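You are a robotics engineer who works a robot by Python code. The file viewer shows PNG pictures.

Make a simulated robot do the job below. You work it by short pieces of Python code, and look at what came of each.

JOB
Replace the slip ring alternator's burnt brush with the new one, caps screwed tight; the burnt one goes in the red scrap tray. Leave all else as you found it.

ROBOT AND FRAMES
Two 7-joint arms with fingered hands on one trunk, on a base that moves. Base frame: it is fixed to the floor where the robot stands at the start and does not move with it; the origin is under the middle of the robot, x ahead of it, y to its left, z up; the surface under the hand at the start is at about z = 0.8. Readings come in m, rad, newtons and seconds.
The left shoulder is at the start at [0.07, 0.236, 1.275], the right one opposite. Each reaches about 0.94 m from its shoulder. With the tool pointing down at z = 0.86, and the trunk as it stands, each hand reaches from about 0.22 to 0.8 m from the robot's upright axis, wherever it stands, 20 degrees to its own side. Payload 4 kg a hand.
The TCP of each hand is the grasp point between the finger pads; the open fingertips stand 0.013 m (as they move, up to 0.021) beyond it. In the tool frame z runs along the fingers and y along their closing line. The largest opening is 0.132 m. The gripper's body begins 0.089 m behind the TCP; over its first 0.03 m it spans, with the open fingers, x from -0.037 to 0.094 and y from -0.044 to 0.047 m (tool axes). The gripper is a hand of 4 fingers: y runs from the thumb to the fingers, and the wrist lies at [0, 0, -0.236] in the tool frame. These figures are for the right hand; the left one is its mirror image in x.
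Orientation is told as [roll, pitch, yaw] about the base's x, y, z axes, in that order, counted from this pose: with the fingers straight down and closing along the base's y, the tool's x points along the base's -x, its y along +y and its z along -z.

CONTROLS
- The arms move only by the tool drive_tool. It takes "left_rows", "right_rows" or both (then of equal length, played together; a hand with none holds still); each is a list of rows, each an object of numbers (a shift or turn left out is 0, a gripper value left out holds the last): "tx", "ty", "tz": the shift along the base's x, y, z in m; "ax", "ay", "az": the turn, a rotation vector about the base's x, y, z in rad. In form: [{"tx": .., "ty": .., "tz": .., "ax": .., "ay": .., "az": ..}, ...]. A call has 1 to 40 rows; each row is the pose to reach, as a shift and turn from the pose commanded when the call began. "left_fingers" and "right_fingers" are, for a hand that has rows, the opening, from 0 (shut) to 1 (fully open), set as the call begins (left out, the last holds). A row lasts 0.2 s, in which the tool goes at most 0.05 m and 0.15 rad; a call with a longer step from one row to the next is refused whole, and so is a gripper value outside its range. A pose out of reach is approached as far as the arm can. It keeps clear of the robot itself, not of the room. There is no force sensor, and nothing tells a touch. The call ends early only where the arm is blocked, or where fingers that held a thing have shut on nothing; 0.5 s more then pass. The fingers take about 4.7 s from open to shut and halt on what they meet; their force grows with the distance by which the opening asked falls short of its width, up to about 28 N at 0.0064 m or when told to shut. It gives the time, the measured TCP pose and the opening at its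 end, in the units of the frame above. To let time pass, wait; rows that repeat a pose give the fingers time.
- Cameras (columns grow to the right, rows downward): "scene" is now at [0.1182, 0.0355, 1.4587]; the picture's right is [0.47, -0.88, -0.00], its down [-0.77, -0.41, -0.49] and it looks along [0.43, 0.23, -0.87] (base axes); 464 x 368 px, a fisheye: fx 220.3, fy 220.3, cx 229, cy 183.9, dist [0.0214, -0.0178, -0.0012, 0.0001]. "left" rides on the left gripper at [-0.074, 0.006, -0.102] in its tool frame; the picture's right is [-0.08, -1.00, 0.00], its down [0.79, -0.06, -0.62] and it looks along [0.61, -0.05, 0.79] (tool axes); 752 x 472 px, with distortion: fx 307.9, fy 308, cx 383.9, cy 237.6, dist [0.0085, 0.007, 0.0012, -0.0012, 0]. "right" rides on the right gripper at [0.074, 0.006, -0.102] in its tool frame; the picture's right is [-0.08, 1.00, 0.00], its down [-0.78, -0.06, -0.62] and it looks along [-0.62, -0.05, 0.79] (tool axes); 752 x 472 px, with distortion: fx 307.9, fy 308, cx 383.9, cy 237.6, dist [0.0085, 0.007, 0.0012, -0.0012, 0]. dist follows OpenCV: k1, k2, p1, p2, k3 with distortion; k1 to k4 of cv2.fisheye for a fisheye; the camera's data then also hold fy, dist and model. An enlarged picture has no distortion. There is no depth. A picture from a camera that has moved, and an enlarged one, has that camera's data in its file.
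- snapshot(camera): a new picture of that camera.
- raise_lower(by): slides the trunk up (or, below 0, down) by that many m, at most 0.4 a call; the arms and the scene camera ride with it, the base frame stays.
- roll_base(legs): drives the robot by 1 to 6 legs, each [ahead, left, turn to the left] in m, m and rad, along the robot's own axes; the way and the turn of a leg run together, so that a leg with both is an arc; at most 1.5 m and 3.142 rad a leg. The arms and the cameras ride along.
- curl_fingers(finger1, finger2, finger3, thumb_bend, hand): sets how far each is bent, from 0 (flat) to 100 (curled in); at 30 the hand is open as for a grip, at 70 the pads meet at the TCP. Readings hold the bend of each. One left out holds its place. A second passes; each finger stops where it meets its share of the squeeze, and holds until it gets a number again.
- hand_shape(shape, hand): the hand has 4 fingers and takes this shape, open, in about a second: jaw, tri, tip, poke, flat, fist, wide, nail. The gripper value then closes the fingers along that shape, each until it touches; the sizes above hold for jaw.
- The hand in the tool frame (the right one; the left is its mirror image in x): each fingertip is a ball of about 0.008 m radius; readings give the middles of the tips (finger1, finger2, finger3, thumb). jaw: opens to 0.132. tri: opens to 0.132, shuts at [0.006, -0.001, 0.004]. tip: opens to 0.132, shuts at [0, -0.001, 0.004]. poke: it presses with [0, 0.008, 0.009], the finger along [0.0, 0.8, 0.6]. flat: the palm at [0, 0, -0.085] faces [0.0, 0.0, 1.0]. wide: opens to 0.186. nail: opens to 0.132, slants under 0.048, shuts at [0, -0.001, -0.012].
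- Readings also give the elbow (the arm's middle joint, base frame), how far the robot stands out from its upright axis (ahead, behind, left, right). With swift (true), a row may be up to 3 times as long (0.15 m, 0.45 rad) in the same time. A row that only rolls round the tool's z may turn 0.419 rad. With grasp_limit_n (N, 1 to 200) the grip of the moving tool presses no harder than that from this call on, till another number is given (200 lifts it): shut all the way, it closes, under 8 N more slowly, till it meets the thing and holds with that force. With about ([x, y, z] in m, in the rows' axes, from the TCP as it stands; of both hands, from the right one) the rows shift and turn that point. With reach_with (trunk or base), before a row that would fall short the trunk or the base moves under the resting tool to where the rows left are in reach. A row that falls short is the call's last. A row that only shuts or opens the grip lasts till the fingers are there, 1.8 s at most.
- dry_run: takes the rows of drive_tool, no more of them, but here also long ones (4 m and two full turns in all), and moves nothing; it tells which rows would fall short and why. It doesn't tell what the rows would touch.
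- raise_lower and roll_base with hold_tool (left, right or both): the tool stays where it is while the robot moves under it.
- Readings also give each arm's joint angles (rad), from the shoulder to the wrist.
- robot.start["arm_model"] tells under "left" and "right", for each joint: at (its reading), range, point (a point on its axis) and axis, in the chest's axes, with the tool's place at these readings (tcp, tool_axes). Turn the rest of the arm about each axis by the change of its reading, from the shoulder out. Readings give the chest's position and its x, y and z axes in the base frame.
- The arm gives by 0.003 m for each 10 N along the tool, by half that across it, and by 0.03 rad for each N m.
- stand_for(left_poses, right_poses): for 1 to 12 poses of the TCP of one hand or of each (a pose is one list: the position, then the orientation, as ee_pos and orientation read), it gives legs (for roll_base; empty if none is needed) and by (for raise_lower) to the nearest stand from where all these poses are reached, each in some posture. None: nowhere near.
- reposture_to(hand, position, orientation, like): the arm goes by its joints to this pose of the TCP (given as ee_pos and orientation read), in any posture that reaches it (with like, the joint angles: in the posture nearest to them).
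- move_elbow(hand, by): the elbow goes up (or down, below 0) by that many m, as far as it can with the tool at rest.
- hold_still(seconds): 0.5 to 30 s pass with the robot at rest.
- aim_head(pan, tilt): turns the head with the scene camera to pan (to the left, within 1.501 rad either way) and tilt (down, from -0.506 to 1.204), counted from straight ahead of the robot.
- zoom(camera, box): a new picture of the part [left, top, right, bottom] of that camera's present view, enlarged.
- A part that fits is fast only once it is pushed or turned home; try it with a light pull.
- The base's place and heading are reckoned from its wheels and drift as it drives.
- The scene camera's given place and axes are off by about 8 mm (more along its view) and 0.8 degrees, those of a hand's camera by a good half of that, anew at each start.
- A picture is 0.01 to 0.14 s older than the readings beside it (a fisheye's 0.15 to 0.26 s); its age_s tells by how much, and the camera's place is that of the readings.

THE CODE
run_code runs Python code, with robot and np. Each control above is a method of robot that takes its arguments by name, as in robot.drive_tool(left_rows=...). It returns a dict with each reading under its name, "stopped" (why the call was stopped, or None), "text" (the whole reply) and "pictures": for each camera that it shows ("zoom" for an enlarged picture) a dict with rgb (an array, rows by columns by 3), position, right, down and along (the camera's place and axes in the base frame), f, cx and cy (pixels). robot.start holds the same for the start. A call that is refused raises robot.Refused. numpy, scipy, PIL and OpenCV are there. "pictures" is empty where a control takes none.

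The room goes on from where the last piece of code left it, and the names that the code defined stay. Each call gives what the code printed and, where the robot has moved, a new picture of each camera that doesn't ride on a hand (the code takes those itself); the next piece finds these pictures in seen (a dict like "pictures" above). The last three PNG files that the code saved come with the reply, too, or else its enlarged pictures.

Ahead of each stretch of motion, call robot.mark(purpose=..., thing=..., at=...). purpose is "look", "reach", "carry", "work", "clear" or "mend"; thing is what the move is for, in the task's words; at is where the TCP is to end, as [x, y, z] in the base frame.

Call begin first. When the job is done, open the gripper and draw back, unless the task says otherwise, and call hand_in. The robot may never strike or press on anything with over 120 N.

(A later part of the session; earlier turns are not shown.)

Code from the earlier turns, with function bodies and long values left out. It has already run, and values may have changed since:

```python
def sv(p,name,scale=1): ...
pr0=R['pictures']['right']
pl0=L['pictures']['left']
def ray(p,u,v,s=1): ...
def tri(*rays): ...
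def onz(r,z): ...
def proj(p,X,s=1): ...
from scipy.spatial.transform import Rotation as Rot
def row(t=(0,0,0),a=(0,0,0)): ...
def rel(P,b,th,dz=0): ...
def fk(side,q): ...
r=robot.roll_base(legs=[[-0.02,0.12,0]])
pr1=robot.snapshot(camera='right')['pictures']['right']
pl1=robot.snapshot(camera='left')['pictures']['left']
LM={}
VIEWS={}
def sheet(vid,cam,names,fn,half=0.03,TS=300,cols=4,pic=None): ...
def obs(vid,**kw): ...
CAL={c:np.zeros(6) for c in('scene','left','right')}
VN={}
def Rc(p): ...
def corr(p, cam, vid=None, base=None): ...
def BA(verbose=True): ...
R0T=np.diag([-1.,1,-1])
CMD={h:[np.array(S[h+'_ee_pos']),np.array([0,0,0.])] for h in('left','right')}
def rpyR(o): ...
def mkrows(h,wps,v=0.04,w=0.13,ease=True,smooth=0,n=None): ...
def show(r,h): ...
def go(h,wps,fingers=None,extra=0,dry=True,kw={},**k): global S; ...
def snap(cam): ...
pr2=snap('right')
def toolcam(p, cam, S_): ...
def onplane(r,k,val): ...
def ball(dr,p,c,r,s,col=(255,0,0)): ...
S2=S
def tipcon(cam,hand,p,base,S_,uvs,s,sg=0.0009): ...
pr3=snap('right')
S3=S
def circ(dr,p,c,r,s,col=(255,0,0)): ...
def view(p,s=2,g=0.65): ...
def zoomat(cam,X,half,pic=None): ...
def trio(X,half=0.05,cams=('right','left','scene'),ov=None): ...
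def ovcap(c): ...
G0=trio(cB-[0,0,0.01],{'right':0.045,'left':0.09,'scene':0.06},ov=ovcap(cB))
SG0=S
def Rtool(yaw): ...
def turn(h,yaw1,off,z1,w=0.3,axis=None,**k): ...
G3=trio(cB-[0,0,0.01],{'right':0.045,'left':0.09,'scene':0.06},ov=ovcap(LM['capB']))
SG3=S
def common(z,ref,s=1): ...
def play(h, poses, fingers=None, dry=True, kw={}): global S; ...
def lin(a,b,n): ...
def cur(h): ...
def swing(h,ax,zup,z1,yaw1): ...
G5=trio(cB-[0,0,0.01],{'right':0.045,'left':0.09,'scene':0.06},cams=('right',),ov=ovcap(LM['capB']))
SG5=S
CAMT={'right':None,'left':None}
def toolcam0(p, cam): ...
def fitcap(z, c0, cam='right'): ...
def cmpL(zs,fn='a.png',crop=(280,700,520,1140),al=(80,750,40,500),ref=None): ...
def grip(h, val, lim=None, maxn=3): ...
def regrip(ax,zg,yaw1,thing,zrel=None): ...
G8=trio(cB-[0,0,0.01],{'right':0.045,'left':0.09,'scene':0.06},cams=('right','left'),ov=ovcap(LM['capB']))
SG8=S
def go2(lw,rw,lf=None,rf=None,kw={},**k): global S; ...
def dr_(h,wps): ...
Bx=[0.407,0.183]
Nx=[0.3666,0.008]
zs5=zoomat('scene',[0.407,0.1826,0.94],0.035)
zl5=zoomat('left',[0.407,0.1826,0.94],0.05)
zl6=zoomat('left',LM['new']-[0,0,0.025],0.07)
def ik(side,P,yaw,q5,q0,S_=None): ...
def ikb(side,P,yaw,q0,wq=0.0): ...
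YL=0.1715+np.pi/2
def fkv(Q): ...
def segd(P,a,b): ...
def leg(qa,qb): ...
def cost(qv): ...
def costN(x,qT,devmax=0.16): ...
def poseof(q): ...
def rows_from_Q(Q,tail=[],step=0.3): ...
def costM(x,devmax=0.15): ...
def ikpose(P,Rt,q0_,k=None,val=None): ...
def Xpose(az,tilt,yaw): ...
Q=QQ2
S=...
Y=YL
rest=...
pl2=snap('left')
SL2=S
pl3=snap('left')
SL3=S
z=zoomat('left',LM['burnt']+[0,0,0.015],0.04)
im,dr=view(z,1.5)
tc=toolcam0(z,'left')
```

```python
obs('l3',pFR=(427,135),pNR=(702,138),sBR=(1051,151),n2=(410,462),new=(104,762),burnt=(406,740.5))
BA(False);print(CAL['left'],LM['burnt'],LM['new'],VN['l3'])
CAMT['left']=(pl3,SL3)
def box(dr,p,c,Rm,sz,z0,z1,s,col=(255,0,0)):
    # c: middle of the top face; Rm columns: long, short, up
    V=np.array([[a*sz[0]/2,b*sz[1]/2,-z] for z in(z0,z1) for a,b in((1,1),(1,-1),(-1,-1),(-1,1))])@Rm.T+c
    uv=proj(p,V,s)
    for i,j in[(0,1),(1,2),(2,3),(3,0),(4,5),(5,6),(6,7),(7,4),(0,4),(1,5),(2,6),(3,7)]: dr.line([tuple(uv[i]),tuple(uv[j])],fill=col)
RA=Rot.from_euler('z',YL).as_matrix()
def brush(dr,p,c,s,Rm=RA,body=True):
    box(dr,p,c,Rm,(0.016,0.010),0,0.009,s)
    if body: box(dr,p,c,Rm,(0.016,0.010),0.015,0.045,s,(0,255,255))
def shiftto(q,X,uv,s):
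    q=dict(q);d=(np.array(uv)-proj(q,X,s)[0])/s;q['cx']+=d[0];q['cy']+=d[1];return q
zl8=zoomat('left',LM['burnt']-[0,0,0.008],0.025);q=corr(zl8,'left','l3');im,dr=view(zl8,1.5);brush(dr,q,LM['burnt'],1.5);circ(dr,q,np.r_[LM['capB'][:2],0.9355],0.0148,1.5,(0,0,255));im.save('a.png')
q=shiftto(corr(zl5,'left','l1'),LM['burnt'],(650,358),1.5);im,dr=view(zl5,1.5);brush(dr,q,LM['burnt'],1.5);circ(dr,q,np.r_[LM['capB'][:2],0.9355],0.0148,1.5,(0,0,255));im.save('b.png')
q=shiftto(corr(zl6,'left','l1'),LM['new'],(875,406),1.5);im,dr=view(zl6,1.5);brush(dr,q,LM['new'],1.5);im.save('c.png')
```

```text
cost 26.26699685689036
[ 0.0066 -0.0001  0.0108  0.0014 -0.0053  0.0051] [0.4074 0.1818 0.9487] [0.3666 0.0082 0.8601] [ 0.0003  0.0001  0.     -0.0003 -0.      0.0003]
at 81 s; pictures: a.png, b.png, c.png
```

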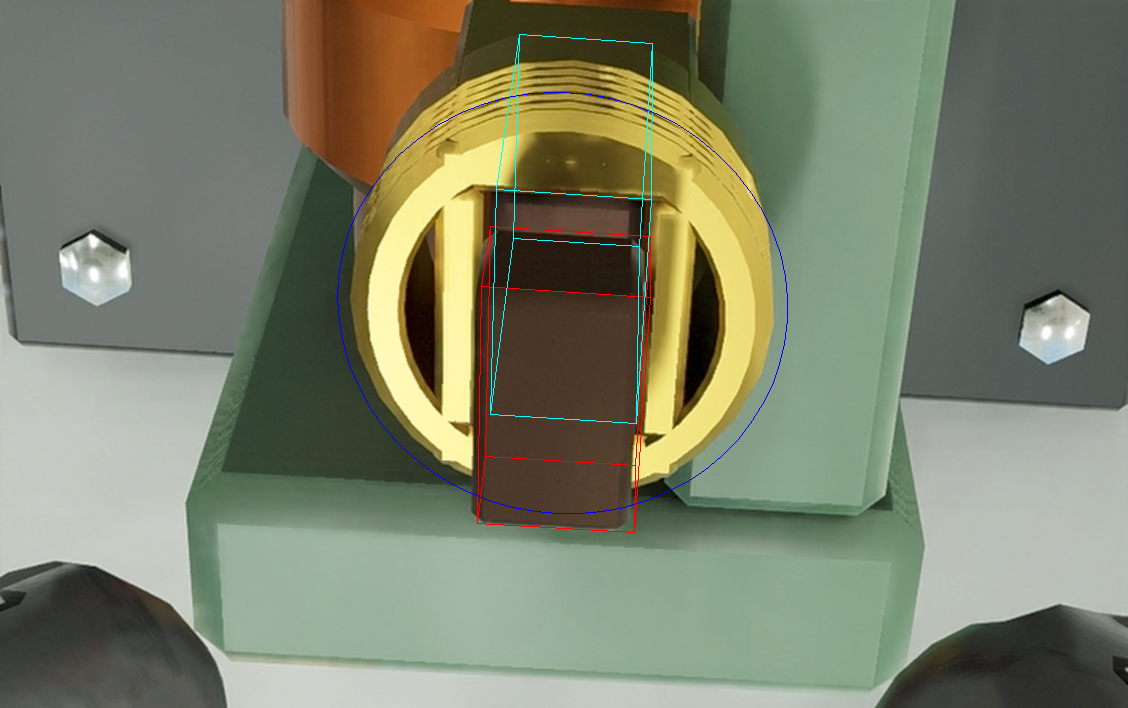

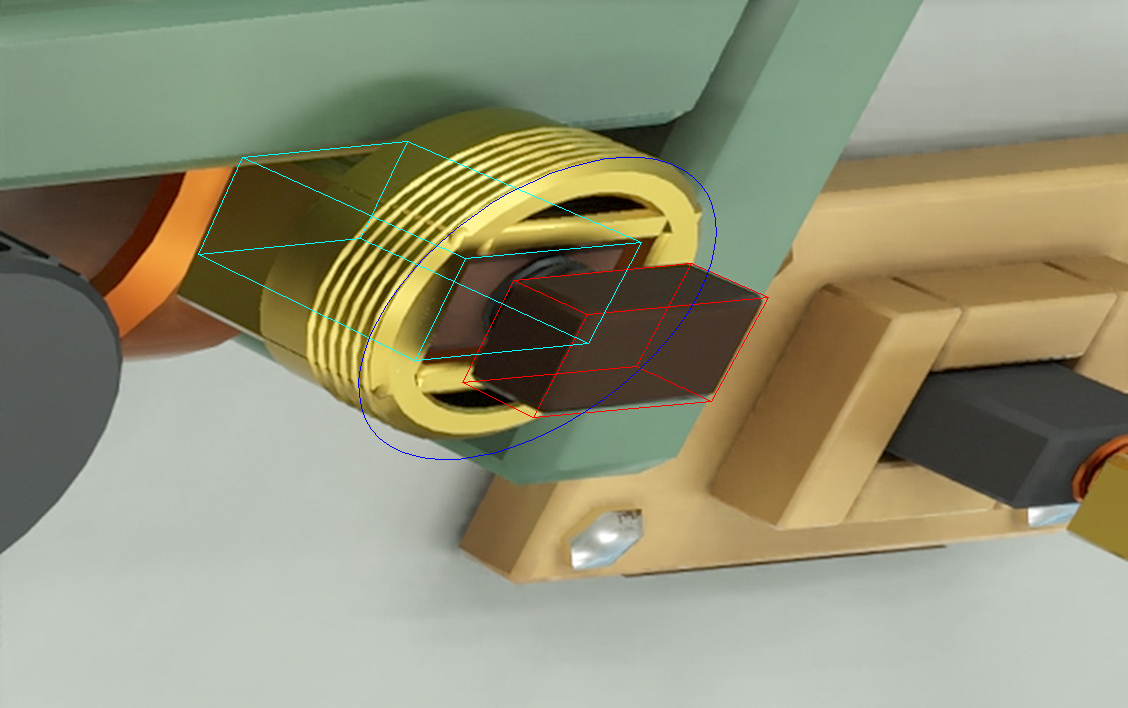

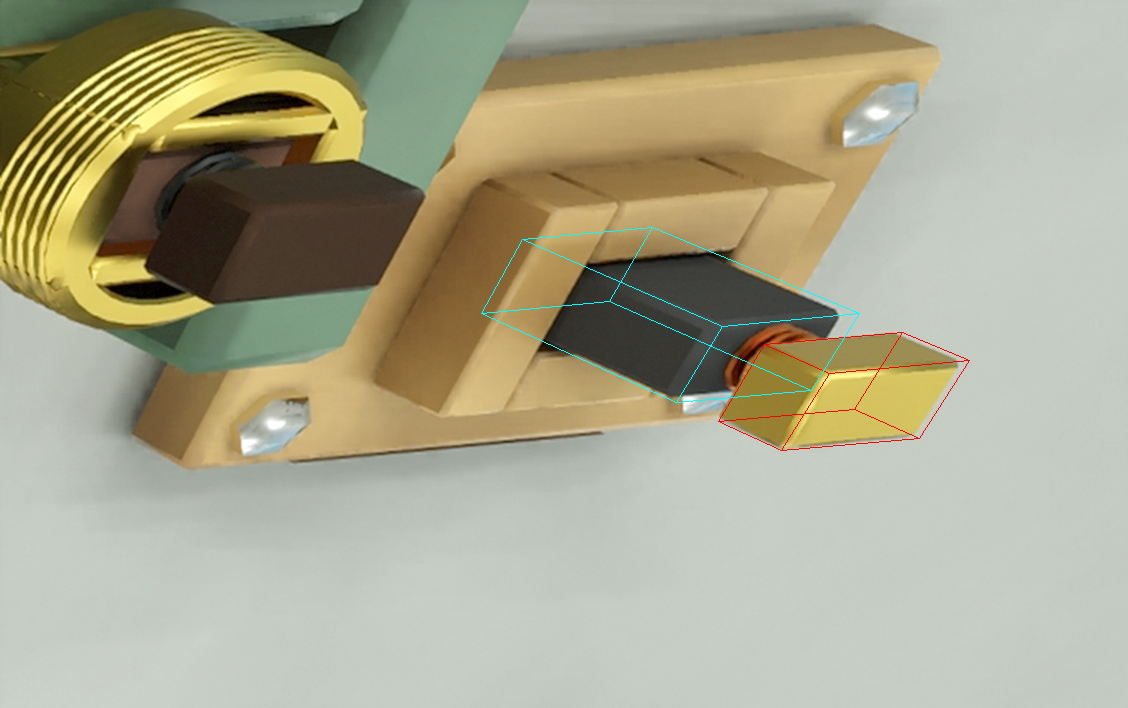

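```python
Rt=rpyR(S['left_orientation']).as_matrix()@R0T
print('head in tool',Rt.T@(LM['burnt']-S['left_ee_pos']))
CMD['left'][0]+=np.array([-0.0003,-0.0018,0.0]);CMD['left'][1]+=np.array([0.002,0.001,-0.003])
robot.mark(purpose='reach',thing='burnt brush',at=[0.4074,0.1822,0.9492])
go('left',[[0.4073,0.1822,0.9492,0,0,YL]],fingers=0.18,v=0.015)
def lz(): return robot.zoom(camera='left',box=[290,120,510,258])['pictures']['zoom']
def leftview(fn,c=None,tips=True,body=True):
    z=lz();im,dr=view(z,1.5)
    if c is not None: brush(dr,corr(z,'left'),c,1.5,body=body)
    if tips:
        for t in S['left_fingertips']: ball(dr,toolcam0(z,'left'),t,0.008,1.5,(0,255,0))
    im.save(fn);return z
zb0=leftview('a.png',LM['burnt'],body=False)
zz=zoomat('scene',LM['burnt'],0.04);im,dr=view(zz,2);brush(dr,corr(zz,'scene'),LM['burnt'],2,body=False);im.save('b.png')
```

```text
head in tool [-0.0022 -0.0003  0.0362]
t 82.7 stop None left [0.4069 0.1839 0.9484] [-0.002, 0.0, 1.745] w 0.0231 cmd [0.4073 0.1822 0.9492] [0.     0.     1.7423]
   q [1.99, 0.3, -2.1, 2.07, -1.042, 0.164, 0.314] bend [1.0, 63.0, 1.0, 63.0] tips [[-0.0237, 0.1017, -0.0113], [0.0005, 0.0186, 0.0047], [0.0232, 0.102, -0.0121], [0.0, -0.0223, 0.0037]] chest [-0.0143, 0.1202, 1.2747]
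at 83 s; pictures: scene, a.png, b.png
```

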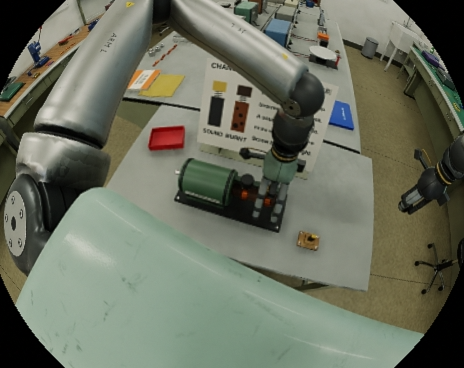

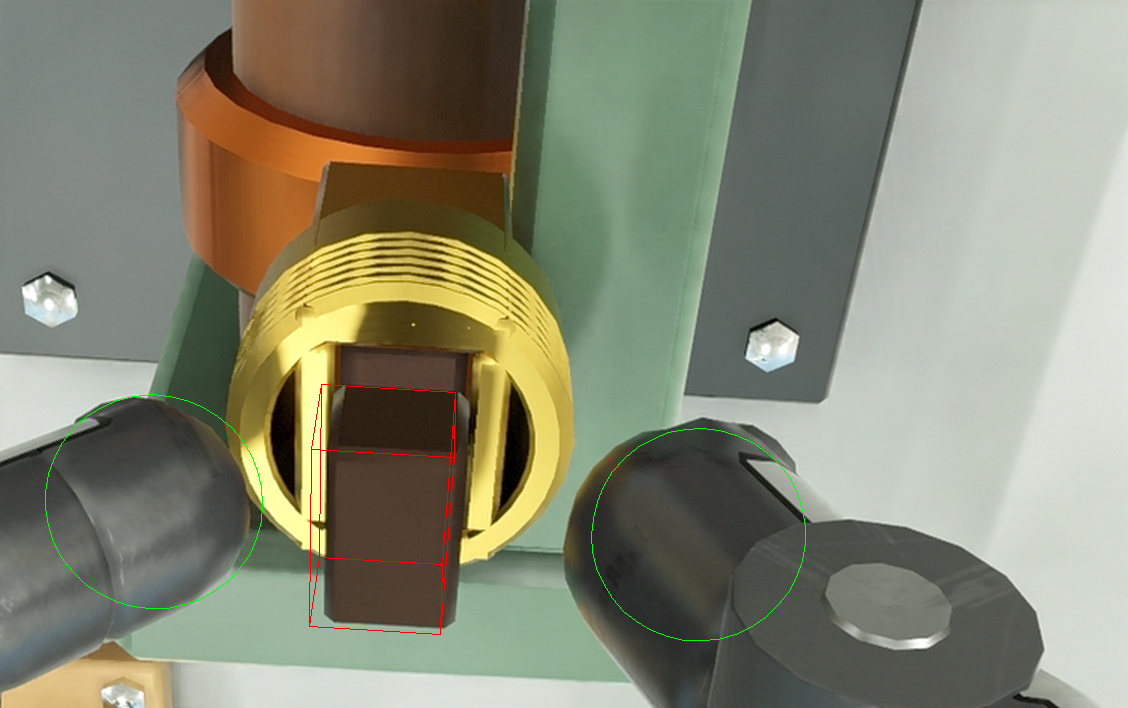

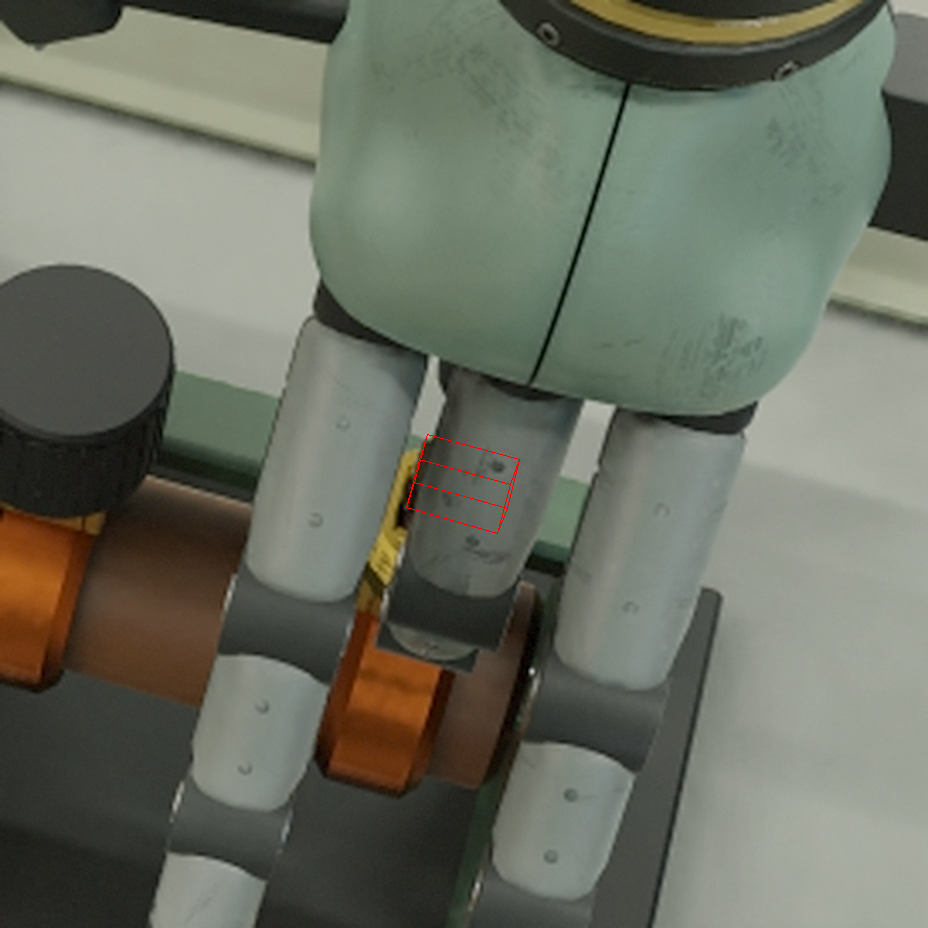

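```python
def mount(p,S_,h):
    Rt=rpyR(S_[h+'_orientation']).as_matrix()@R0T
    return np.r_[Rt.T@(p['position']-np.array(S_[h+'_ee_pos'])),Rt.T@p['right'],Rt.T@p['down'],Rt.T@p['along']]
SB0=S
for p,s_ in((pl0,robot.start),(pl1,r),(pl2,SL2),(pl3,SL3),(zb0,S),(G3['left'],SG3),(G8['left'],SG8)): print(mount(p,s_,'left'))
for p,s_ in((pr0,robot.start),(pr1,r),(pr2,S2),(pr3,S3),(G0['right'],SG0),(G3['right'],SG3),(G5['right'],SG5),(G8['right'],SG8)): print(mount(p,s_,'right'))
print(robot.snapshot(camera='left').keys())
```

```text
[-0.0744  0.0033 -0.1018 -0.0767 -0.997  -0.0012  0.7855 -0.0596 -0.6161  0.6141 -0.0482  0.7877]
[-0.0721  0.0056 -0.1023 -0.0777 -0.997  -0.0017  0.7854 -0.0601 -0.6159  0.6139 -0.0493  0.7878]
[-0.0731  0.0046 -0.1019 -0.0785 -0.9969  0.0009  0.784  -0.0622 -0.6175  0.6156 -0.0477  0.7865]
[-0.0739  0.0058 -0.1022 -0.0755 -0.9971 -0.0007  0.7865 -0.0592 -0.6147  0.6129 -0.047   0.7887]
[-0.0719  0.0044 -0.1028 -0.0782 -0.9969 -0.0021  0.7865 -0.0604 -0.6148  0.6128 -0.0497  0.7888]
[-0.0739  0.0053 -0.103  -0.0773 -0.997  -0.0023  0.7859 -0.0595 -0.6156  0.6136 -0.0494  0.7881]
[-0.073   0.0053 -0.1023 -0.0781 -0.9969 -0.0015  0.7855 -0.0606 -0.6158  0.6138 -0.0492  0.788 ]
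[ 0.0732  0.0059 -0.1006 -0.0772  0.997  -0.0028 -0.7851 -0.0625 -0.6162 -0.6145 -0.0455  0.7876]
[ 0.0735  0.005  -0.1007 -0.0752  0.9971 -0.0009 -0.7845 -0.0597 -0.6172 -0.6156 -0.0457  0.7868]
[ 0.0745  0.0059 -0.1004 -0.0768  0.997  -0.0007 -0.7845 -0.0608 -0.6172 -0.6154 -0.0469  0.7867]
[ 0.0735  0.0054 -0.1014 -0.0785  0.997   0.0005 -0.7837 -0.0614 -0.6181 -0.6161 -0.0489  0.7861]
[ 0.0733  0.005  -0.1012 -0.0757  0.9972 -0.0003 -0.785  -0.0599 -0.6167 -0.6149 -0.0465  0.7873]
[ 0.0736  0.0055 -0.0999 -0.0742  0.9973 -0.0005 -0.7865 -0.0588 -0.6149 -0.6132 -0.0452  0.7886]
[ 0.0744  0.0043 -0.1024 -0.0748  0.9972  0.0004 -0.7841 -0.0586 -0.6178 -0.616  -0.0465  0.7863]
[ 0.0736  0.0062 -0.1031 -0.0769  0.997  -0.0016 -0.7854 -0.0615 -0.6158 -0.6141 -0.0462  0.7879]
dict_keys(['stopped', 'text', 'taken', 'pictures'])
at 83 s; pictures: none, as the robot has not moved
```

```python
MNT={'left':np.mean([mount(p,s_,'left') for p,s_ in ((pl0,robot.start),(pl1,r),(pl2,SL2),(pl3,SL3),(zb0,SB0),(G3['left'],SG3),(G8['left'],SG8))],0),
     'right':np.mean([mount(p,s_,'right') for p,s_ in ((pr0,robot.start),(pr1,r),(pr2,S2),(pr3,S3),(G0['right'],SG0),(G3['right'],SG3),(G5['right'],SG5),(G8['right'],SG8))],0)}
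MNT['left'][:3]=[-0.0737,0.0056,-0.1021];MNT['right'][:3]=[0.0737,0.0056,-0.1017]
def toolcam0(p,cam):
    q=dict(p);M_=MNT[cam];q.update(position=M_[:3],right=M_[3:6],down=M_[6:9],along=M_[9:]);return corr(q,cam)
play('left',[cur('left')+[-0.0005,0.0007,0,0]],fingers=0.0,kw=dict(grasp_limit_n=10))
grip('left',0.0,10)
zb1=leftview('a.png');SB1=S
```

```text
t 84.2 stop None left [0.4068 0.1836 0.9499] [-0.002, 0.0, 1.745] w 0.0062 cmd [0.4068 0.1829 0.9492] [0.     0.     1.7423]
   q [1.99, 0.302, -2.1, 2.073, -1.042, 0.164, 0.314] bend [10.0, 69.0, 10.0, 68.0] tips [[-0.0225, 0.0956, -0.0062], [0.0009, 0.0107, 0.0052], [0.0232, 0.0957, -0.0053], [-0.0001, -0.0122, 0.0024]] chest [-0.0143, 0.1203, 1.2747]
t 84.9 stop None left [0.4067 0.1835 0.9499] [-0.002, 0.0, 1.745] w 0.0062 cmd [0.4068 0.1829 0.9492] [0.     0.     1.7423]
   q [1.99, 0.302, -2.1, 2.073, -1.042, 0.164, 0.314] bend [24.0, 69.0, 22.0, 68.0] tips [[-0.0237, 0.0797, 0.0032], [0.0009, 0.0107, 0.0052], [0.0231, 0.0813, 0.0011], [-0.0001, -0.0122, 0.0024]] chest [-0.0143, 0.1203, 1.2747]
at 85 s; pictures: scene, a.png
```

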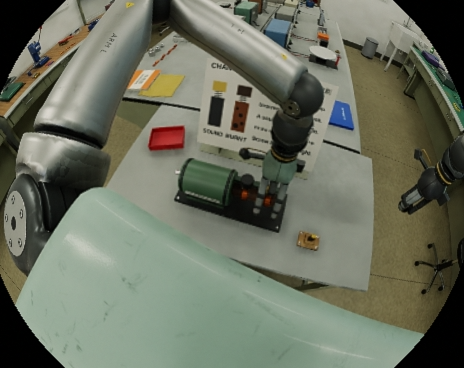

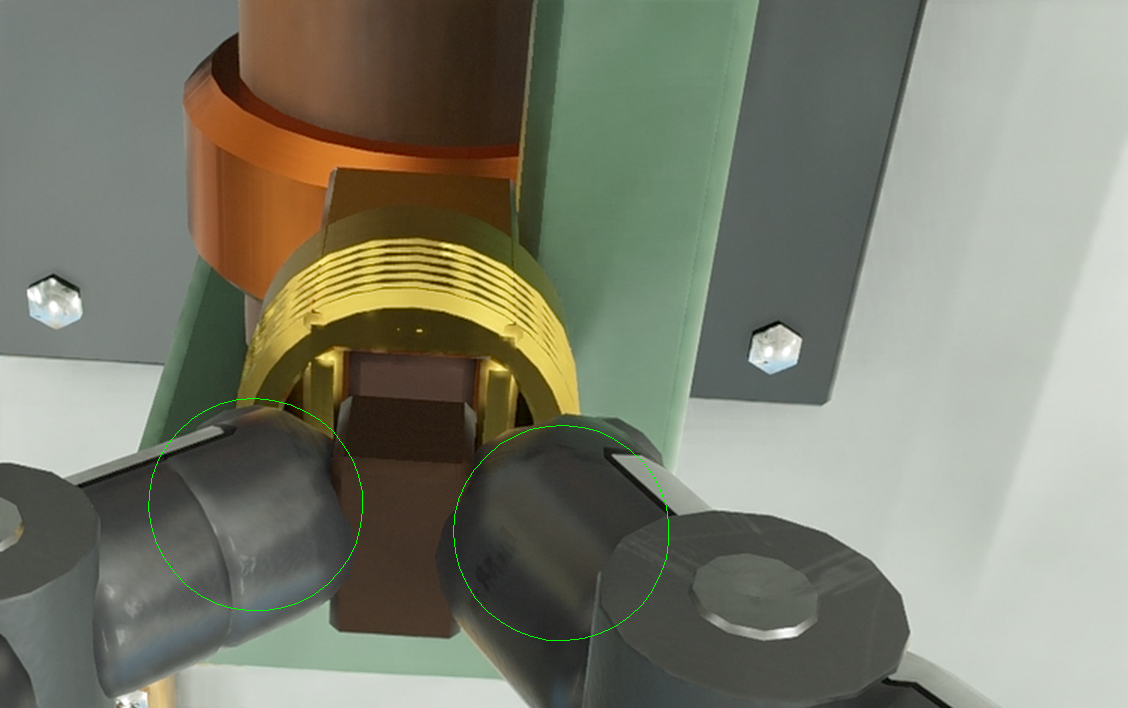

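```python
PB=cur('left').copy()
robot.mark(purpose='carry',thing='burnt brush',at=[0.498,0.644,0.855])
play('left',[PB+[0,0,dz,0] for dz in (0.004,0.011,0.019,0.028,0.038,0.048,0.055)])
zb2=leftview('a.png',tips=False);SB2=S
zz=zoomat('scene',LM['burnt']+[0,0,0.01],0.05);im,dr=view(zz,2);im.save('b.png')
```

```text
t 86.7 stop None left [0.4073 0.1849 1.0052] [-0.002, 0.002, 1.745] w 0.0062 cmd [0.4068 0.1829 1.0042] [0.     0.     1.7423]
   q [2.103, 0.337, -2.037, 2.103, -1.086, 0.29, 0.326] bend [25.0, 69.0, 26.0, 68.0] tips [[-0.0227, 0.0789, 0.0041], [0.0009, 0.0107, 0.0052], [0.0229, 0.0786, 0.0029], [-0.0001, -0.0122, 0.0024]] chest [-0.0153, 0.1189, 1.2759]
at 87 s; pictures: scene, a.png, b.png
```

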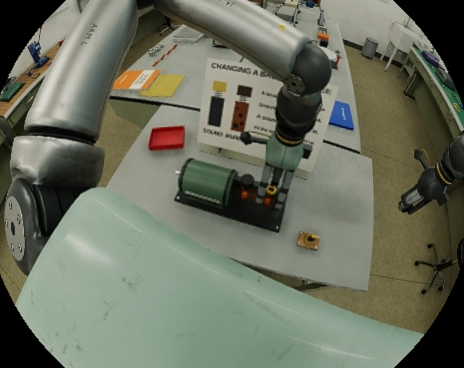

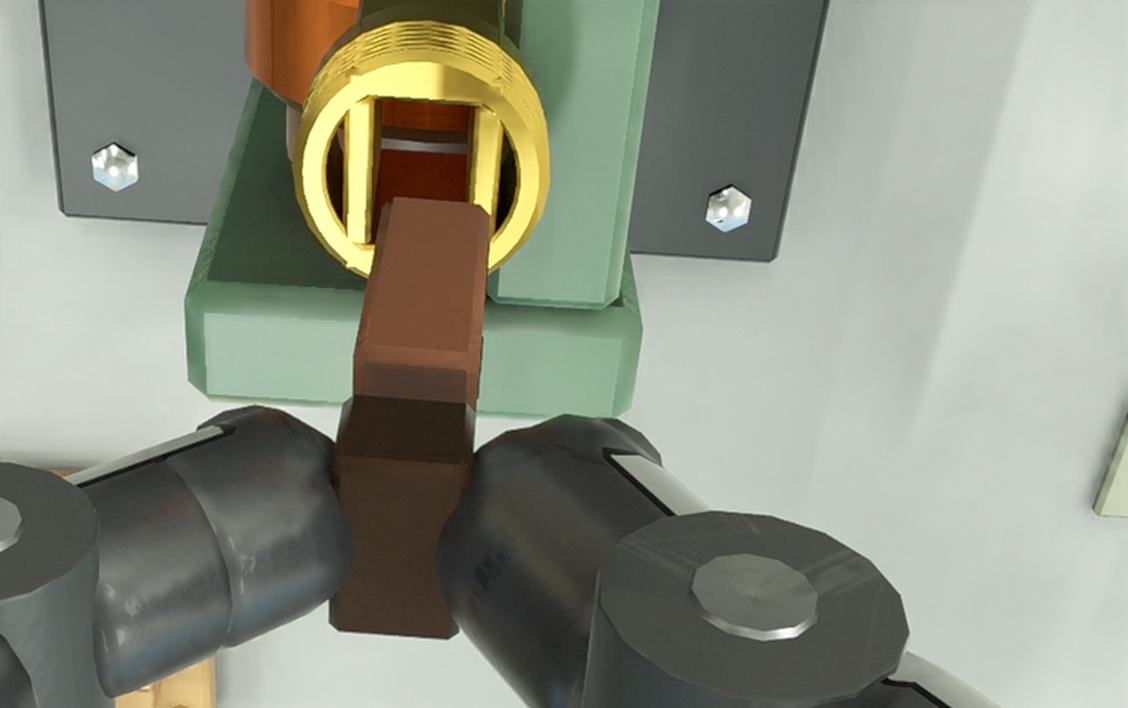

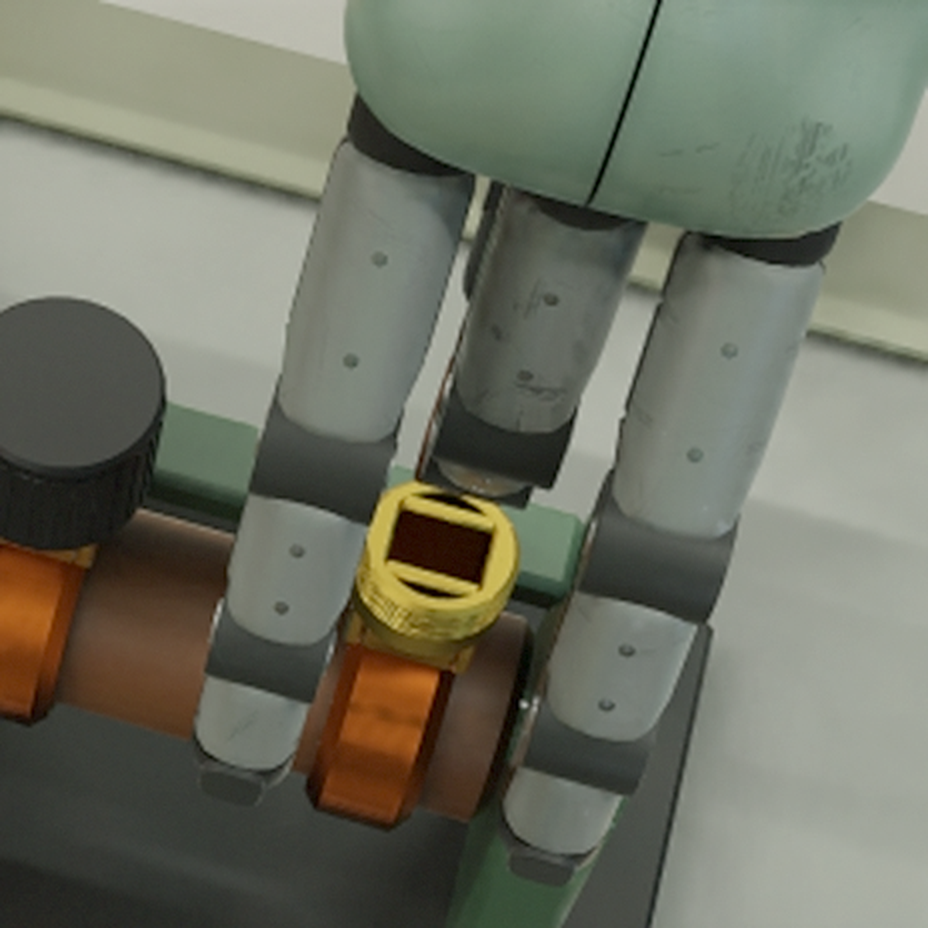

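```python
tc=toolcam0(zb2,'left')
print('top near',onplane(ray(tc,403,459,1.5),2,0.001),'top far',onplane(ray(tc,394,635,1.5),2,0.001))
xn=onplane(ray(tc,394,635,1.5),2,0.001)[0]-0.0155
print('head bottom',onplane(ray(tc,409,399,1.5),0,xn),'body top',onplane(ray(tc,418,348,1.5),0,xn),'bottom',onplane(ray(tc,435,200,1.5),0,xn))
print('tray foot',tri(ray(corr(VIEWS['s1']['tiles']['t2'],'scene','s1',base=VIEWS['s1']['pic']),485-300,527-300),(LM['t2'],np.array([0,0,1.]))))
Tc=(LM['t1']+LM['t4'])/2;print(Tc)
go('left',[[0.408,0.205,1.022],[0.43,0.50,1.02,YL+0.1],[*Tc[:2],0.95,YL+0.3],[*Tc[:2],0.885]],smooth=2,v=0.04)
zb3=leftview('a.png',tips=False)
sv(snap('left'),'b.png',1.5)
zz=zoomat('scene',Tc+[0,0,0.02],0.11);im,dr=view(zz,2);im.save('c.png')
```

```text
top near [-0.0067 -0.0002  0.001 ] top far [ 0.0094 -0.0002  0.001 ]
head bottom [-0.0061 -0.0003  0.0103] body top [-0.0061 -0.0008  0.0183] bottom [-0.0061 -0.0015  0.047 ]
tray foot (array([0.4922, 0.5602, 0.8036]), array([0.0007, 0.0007]))
[0.4983 0.6442 0.8325]
t 90.6 stop None left [0.4996 0.6463 0.8849] [-0.004, -0.004, 2.043] w 0.0062 cmd [0.4983 0.6442 0.885 ] [0.     0.     2.0423]
   q [1.834, 1.105, -2.227, 1.395, -1.175, 0.18, -0.808] bend [25.0, 69.0, 26.0, 68.0] tips [[-0.0227, 0.0789, 0.0041], [0.0009, 0.0107, 0.0052], [0.0229, 0.0786, 0.0029], [-0.0001, -0.0122, 0.0024]] chest [-0.0151, 0.1214, 1.2728]
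at 91 s; pictures: scene, a.png, b.png, c.png
```

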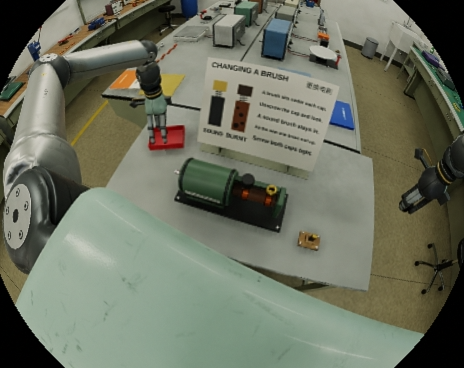

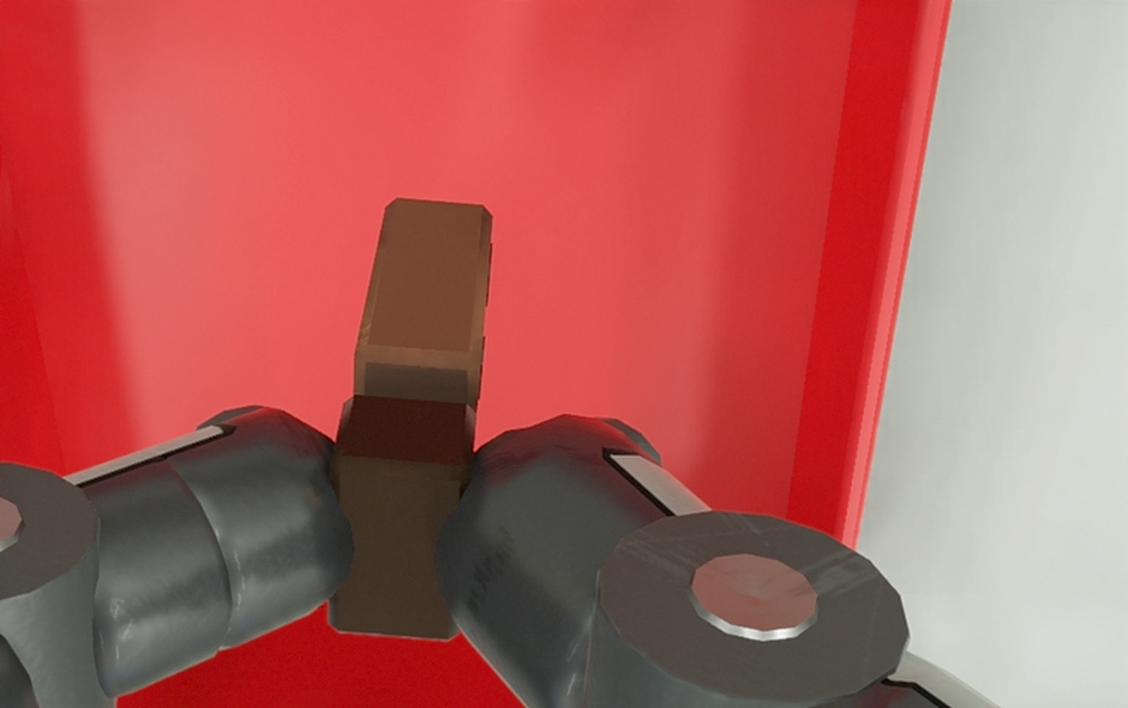

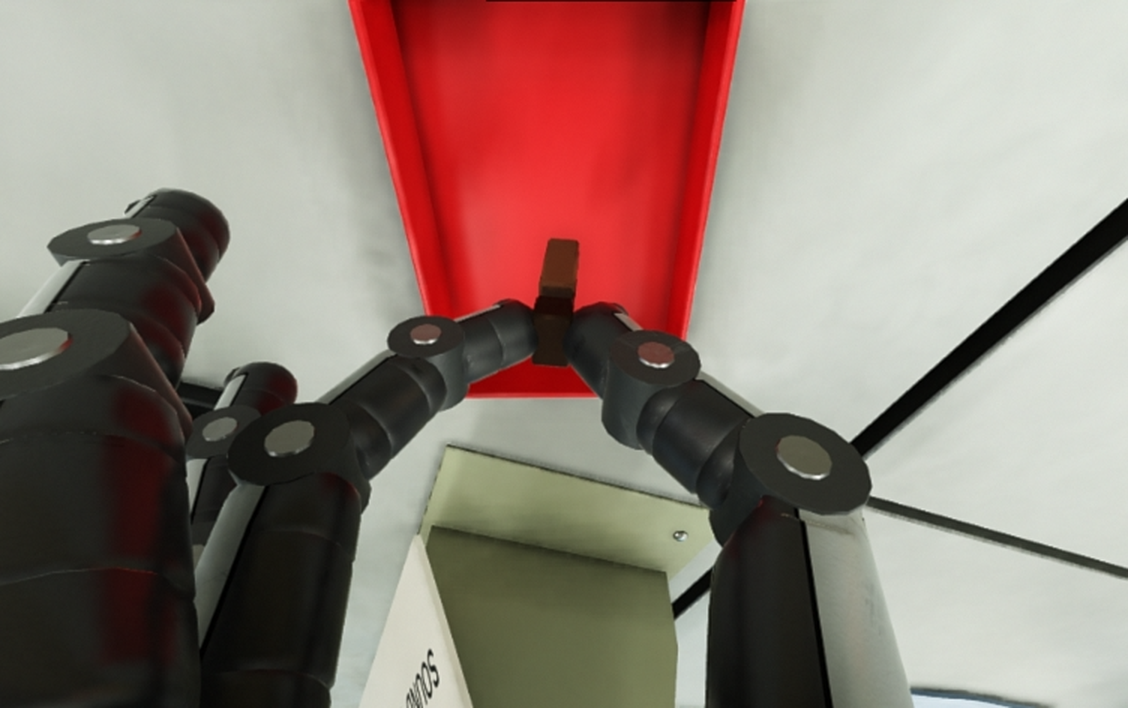

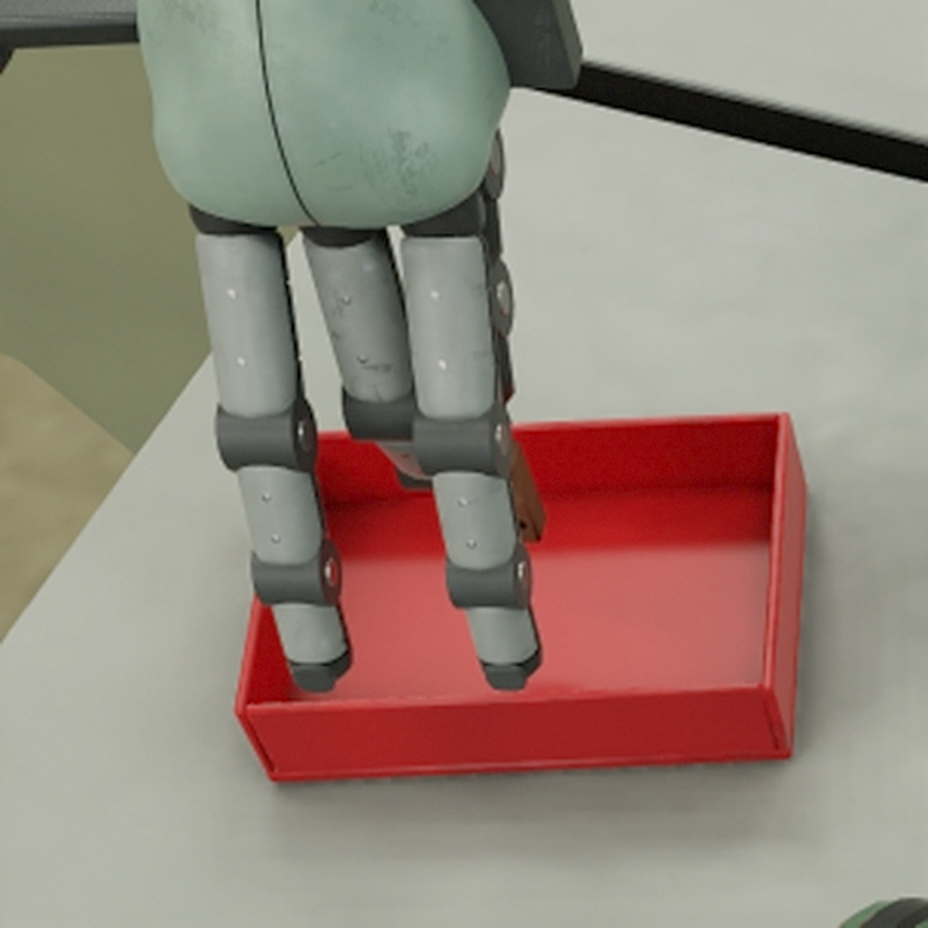

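```python
go('left',[[*Tc[:2],0.855]],v=0.013)
zb4=lz()
robot.mark(purpose='clear',thing='burnt brush',at=[float(Tc[0]),float(Tc[1]),0.92])
grip('left',0.22)
zb5=leftview('a.png',tips=False)
```

```text
t 91.8 stop None left [0.499  0.6466 0.8553] [-0.001, 0.003, 2.044] w 0.0062 cmd [0.4983 0.6442 0.855 ] [0.     0.     2.0423]
   q [1.682, 1.1, -2.128, 1.34, -1.133, 0.15, -0.836] bend [25.0, 69.0, 26.0, 68.0] tips [[-0.0227, 0.0789, 0.0041], [0.0009, 0.0107, 0.0052], [0.0229, 0.0786, 0.0029], [-0.0001, -0.0122, 0.0024]] chest [-0.015, 0.1211, 1.278]
t 93.2 stop None left [0.4991 0.6464 0.8557] [-0.001, 0.003, 2.044] w 0.0286 cmd [0.4983 0.6442 0.855 ] [0.     0.     2.0423]
   q [1.684, 1.1, -2.128, 1.34, -1.133, 0.15, -0.836] bend [4.0, 61.0, 2.0, 61.0] tips [[-0.0238, 0.0998, -0.0104], [-0.0003, 0.0221, 0.0045], [0.0225, 0.1014, -0.0112], [-0.0001, -0.0245, 0.004]] chest [-0.0151, 0.121, 1.278]
at 93 s; pictures: scene, a.png
```

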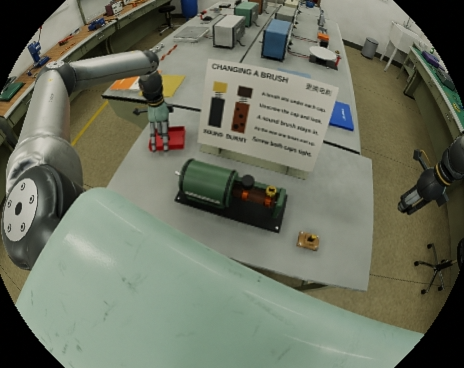

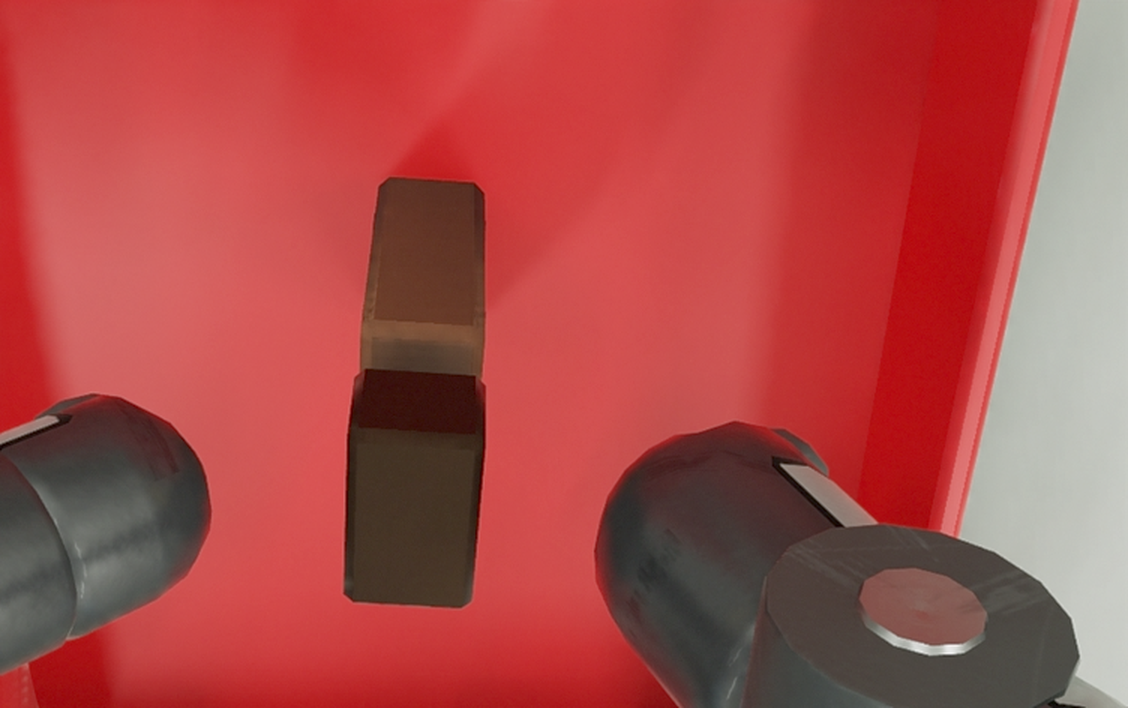

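```python
Nw=LM['new'].copy()
robot.mark(purpose='reach',thing='new brush',at=[float(Nw[0]),float(Nw[1]),0.8605])
go('left',[[*Tc[:2],0.95,YL+0.3],[0.43,0.50,1.0,YL+0.1],[0.385,0.15,1.0,YL],[*Nw[:2],0.97,YL],[*Nw[:2],0.885,YL]],smooth=2,v=0.045,fingers=0.19)
pl4=snap('left');SL4=S
sheet('l4','left',['n1','n2','n3','n4','new','sBR'],'b.png',half=0.02,pic=pl4)
zn0=leftview('a.png',Nw)
```

```text
t 98.4 stop None left [0.3677 0.011  0.8838] [-0.004, 0.001, 1.75] w 0.0242 cmd [0.3666 0.0082 0.885 ] [0.     0.     1.7423]
   q [1.742, -0.168, -1.977, 1.71, -1.119, 0.099, 0.476] bend [4.0, 63.0, 4.0, 62.0] tips [[-0.0224, 0.0981, -0.008], [-0.0001, 0.0197, 0.0054], [0.0236, 0.0987, -0.0093], [-0.0004, -0.0209, 0.004]] chest [-0.0154, 0.1178, 1.2735]
at 98 s; pictures: scene, b.png, a.png
```

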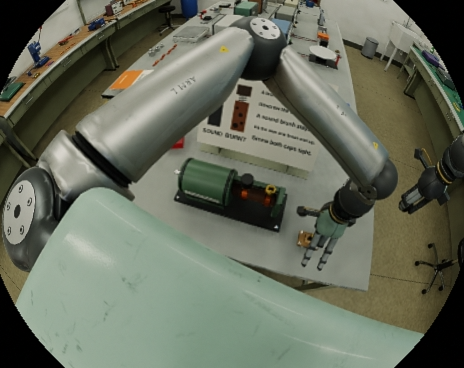

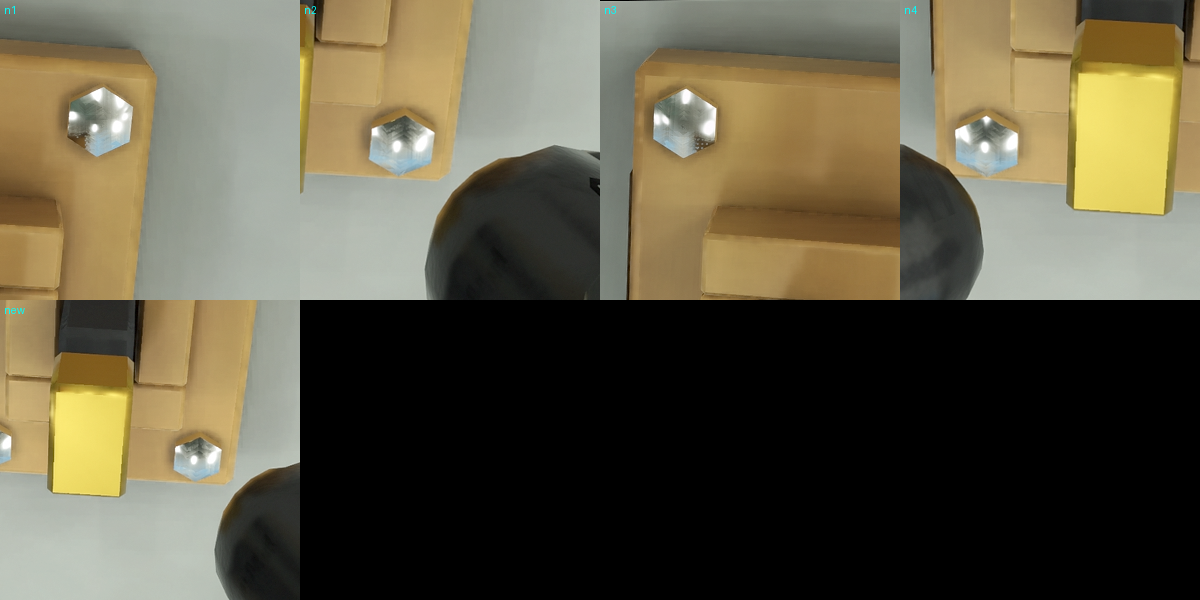

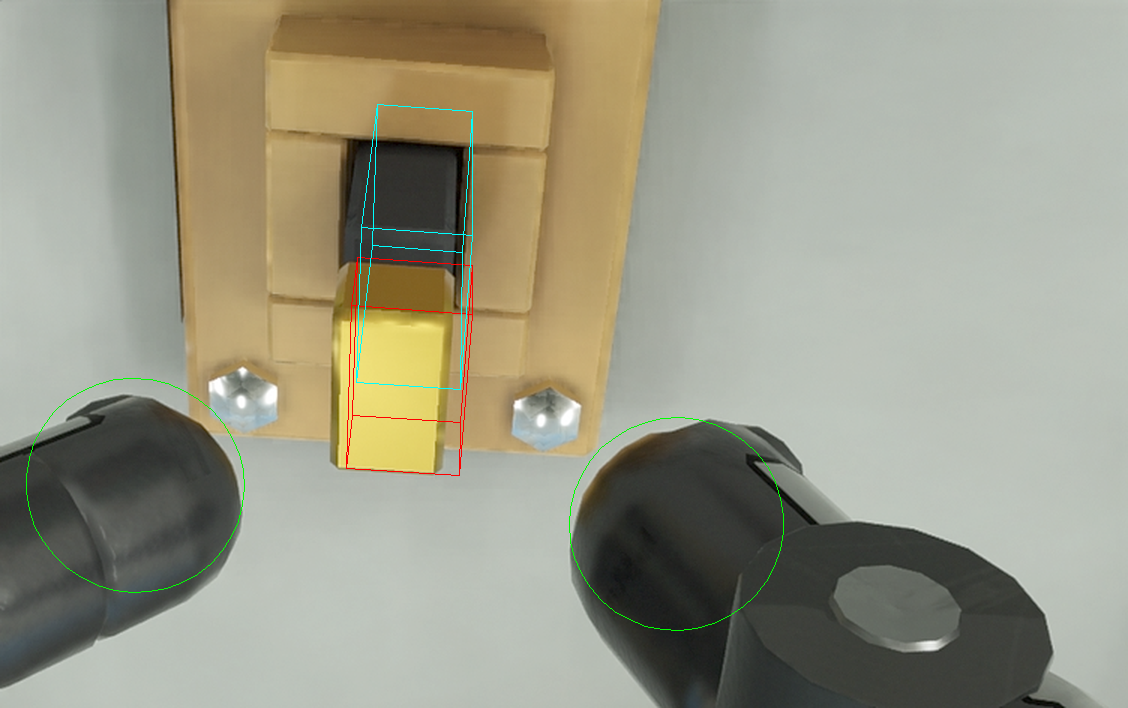

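```python
obs('l4',n1=(100,121.5),n2=(402,146),n3=(685.5,122.5),n4=(987,146),new=(89,442.5))
BA(False);print(LM['new'],LM['burnt'],VN['l4'],CAL['left'])
def headtool(z,near,far,zt):
    tc=toolcam0(z,'left');a=onplane(ray(tc,*near,1.5),2,zt);b=onplane(ray(tc,*far,1.5),2,zt);return (a+b)/2,np.linalg.norm(a-b)
ref=headtool(zb1,(403,459),(394,635),0.001);print(ref)
now=headtool(zn0,(394,309),(386,471),0.0242);print(now)
d=Rtool(YL)@(now[0]-ref[0]);d[2]-=0.0005;print(d)
go('left',[np.r_[CMD['left'][0]+d,0.002,0,YL-0.003]],v=0.012)
zn1=leftview('a.png')
```

```text
cost 27.650510975571386
[0.3662 0.0081 0.8599] [0.4074 0.1818 0.9486] [ 0.0004 -0.0001  0.      0.0003  0.0004  0.    ] [ 0.0072 -0.0002  0.0107  0.0015 -0.0067  0.0059]
(array([ 0.0011, -0.0006,  0.001 ]), np.float64(0.016119928522803032))
(array([0.0014, 0.0011, 0.0242]), np.float64(0.015975771461039203))
[-0.0016 -0.0006 -0.0237]
t 99.5 stop None left [0.3662 0.0104 0.8602] [-0.004, -0.003, 1.738] w 0.0242 cmd [0.365  0.0077 0.8613] [0.002  0.     1.7393]
   q [1.698, -0.185, -2.014, 1.679, -1.098, 0.07, 0.454] bend [5.0, 63.0, 4.0, 62.0] tips [[-0.0224, 0.0981, -0.008], [-0.0001, 0.0197, 0.0054], [0.0236, 0.0987, -0.0093], [-0.0004, -0.0209, 0.004]] chest [-0.0154, 0.1177, 1.2735]
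at 99 s; pictures: scene, a.png
```

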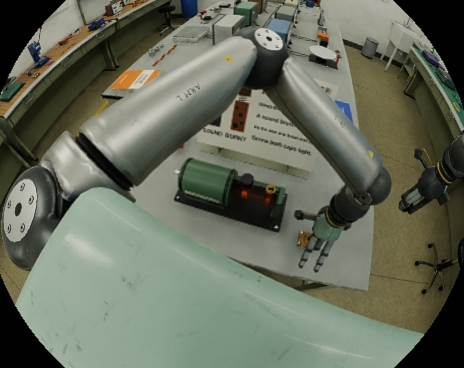

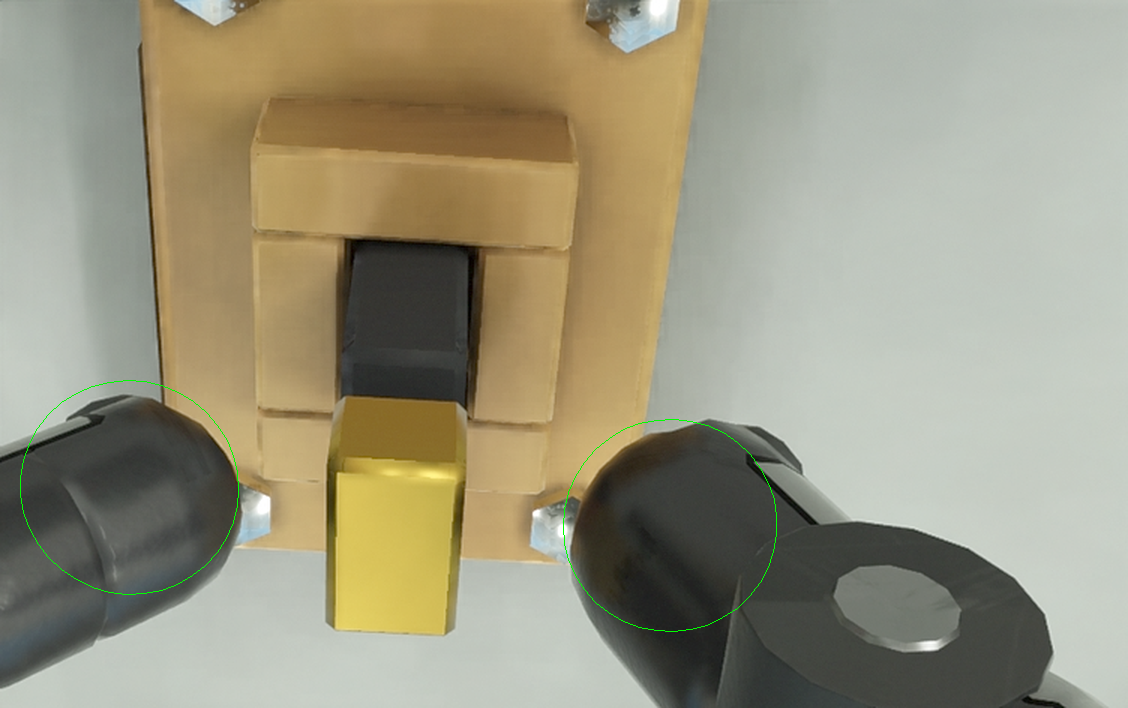

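```python
grip('left',0.0,10)
zn2=leftview('a.png',tips=False)
assert 0.0045<S['left_gripper_width']<0.011
PN=cur('left').copy()
robot.mark(purpose='carry',thing='new brush',at=[float(PB[0]),float(PB[1]),0.9495])
play('left',[PN+[0,0,dz,0] for dz in (0.004,0.012,0.024,0.042)]+[PN+[0.001,0.004,0.075,0],PN+[0.004,0.017,0.108,0],PN+[0.010,0.042,0.135,0],PN+[0.018,0.076,0.149,0],PN+[0.027,0.113,0.152,0],PN+[0.035,0.147,0.150,0],PB+[-0.002,-0.007,0.057,-0.003],PB+[0,0,0.052,-0.003],PB+[0,0,0.044,-0.003]])
zn3=leftview('b.png',tips=False);SN3=S
```

```text
t 101.2 stop None left [0.3659 0.0104 0.8602] [-0.004, -0.003, 1.738] w 0.0057 cmd [0.365  0.0077 0.8613] [0.002  0.     1.7393]
   q [1.698, -0.185, -2.014, 1.681, -1.096, 0.07, 0.454] bend [16.0, 69.0, 13.0, 67.0] tips [[-0.0228, 0.0869, 0.0], [-0.0003, 0.0089, 0.0049], [0.0234, 0.0911, -0.0039], [0.0004, -0.0127, 0.0032]] chest [-0.0154, 0.1177, 1.2735]
t 104.4 stop None left [0.4083 0.1855 0.9933] [-0.001, -0.005, 1.738] w 0.0057 cmd [0.4068 0.1829 0.9932] [0.002  0.     1.7393]
   q [2.014, 0.358, -1.97, 2.086, -1.169, 0.246, 0.291] bend [15.0, 69.0, 26.0, 67.0] tips [[-0.0245, 0.0892, -0.0009], [-0.0003, 0.0089, 0.0049], [0.0226, 0.0798, 0.0033], [0.0004, -0.0127, 0.0032]] chest [-0.0147, 0.1185, 1.2741]
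at 104 s; pictures: scene, a.png, b.png
```

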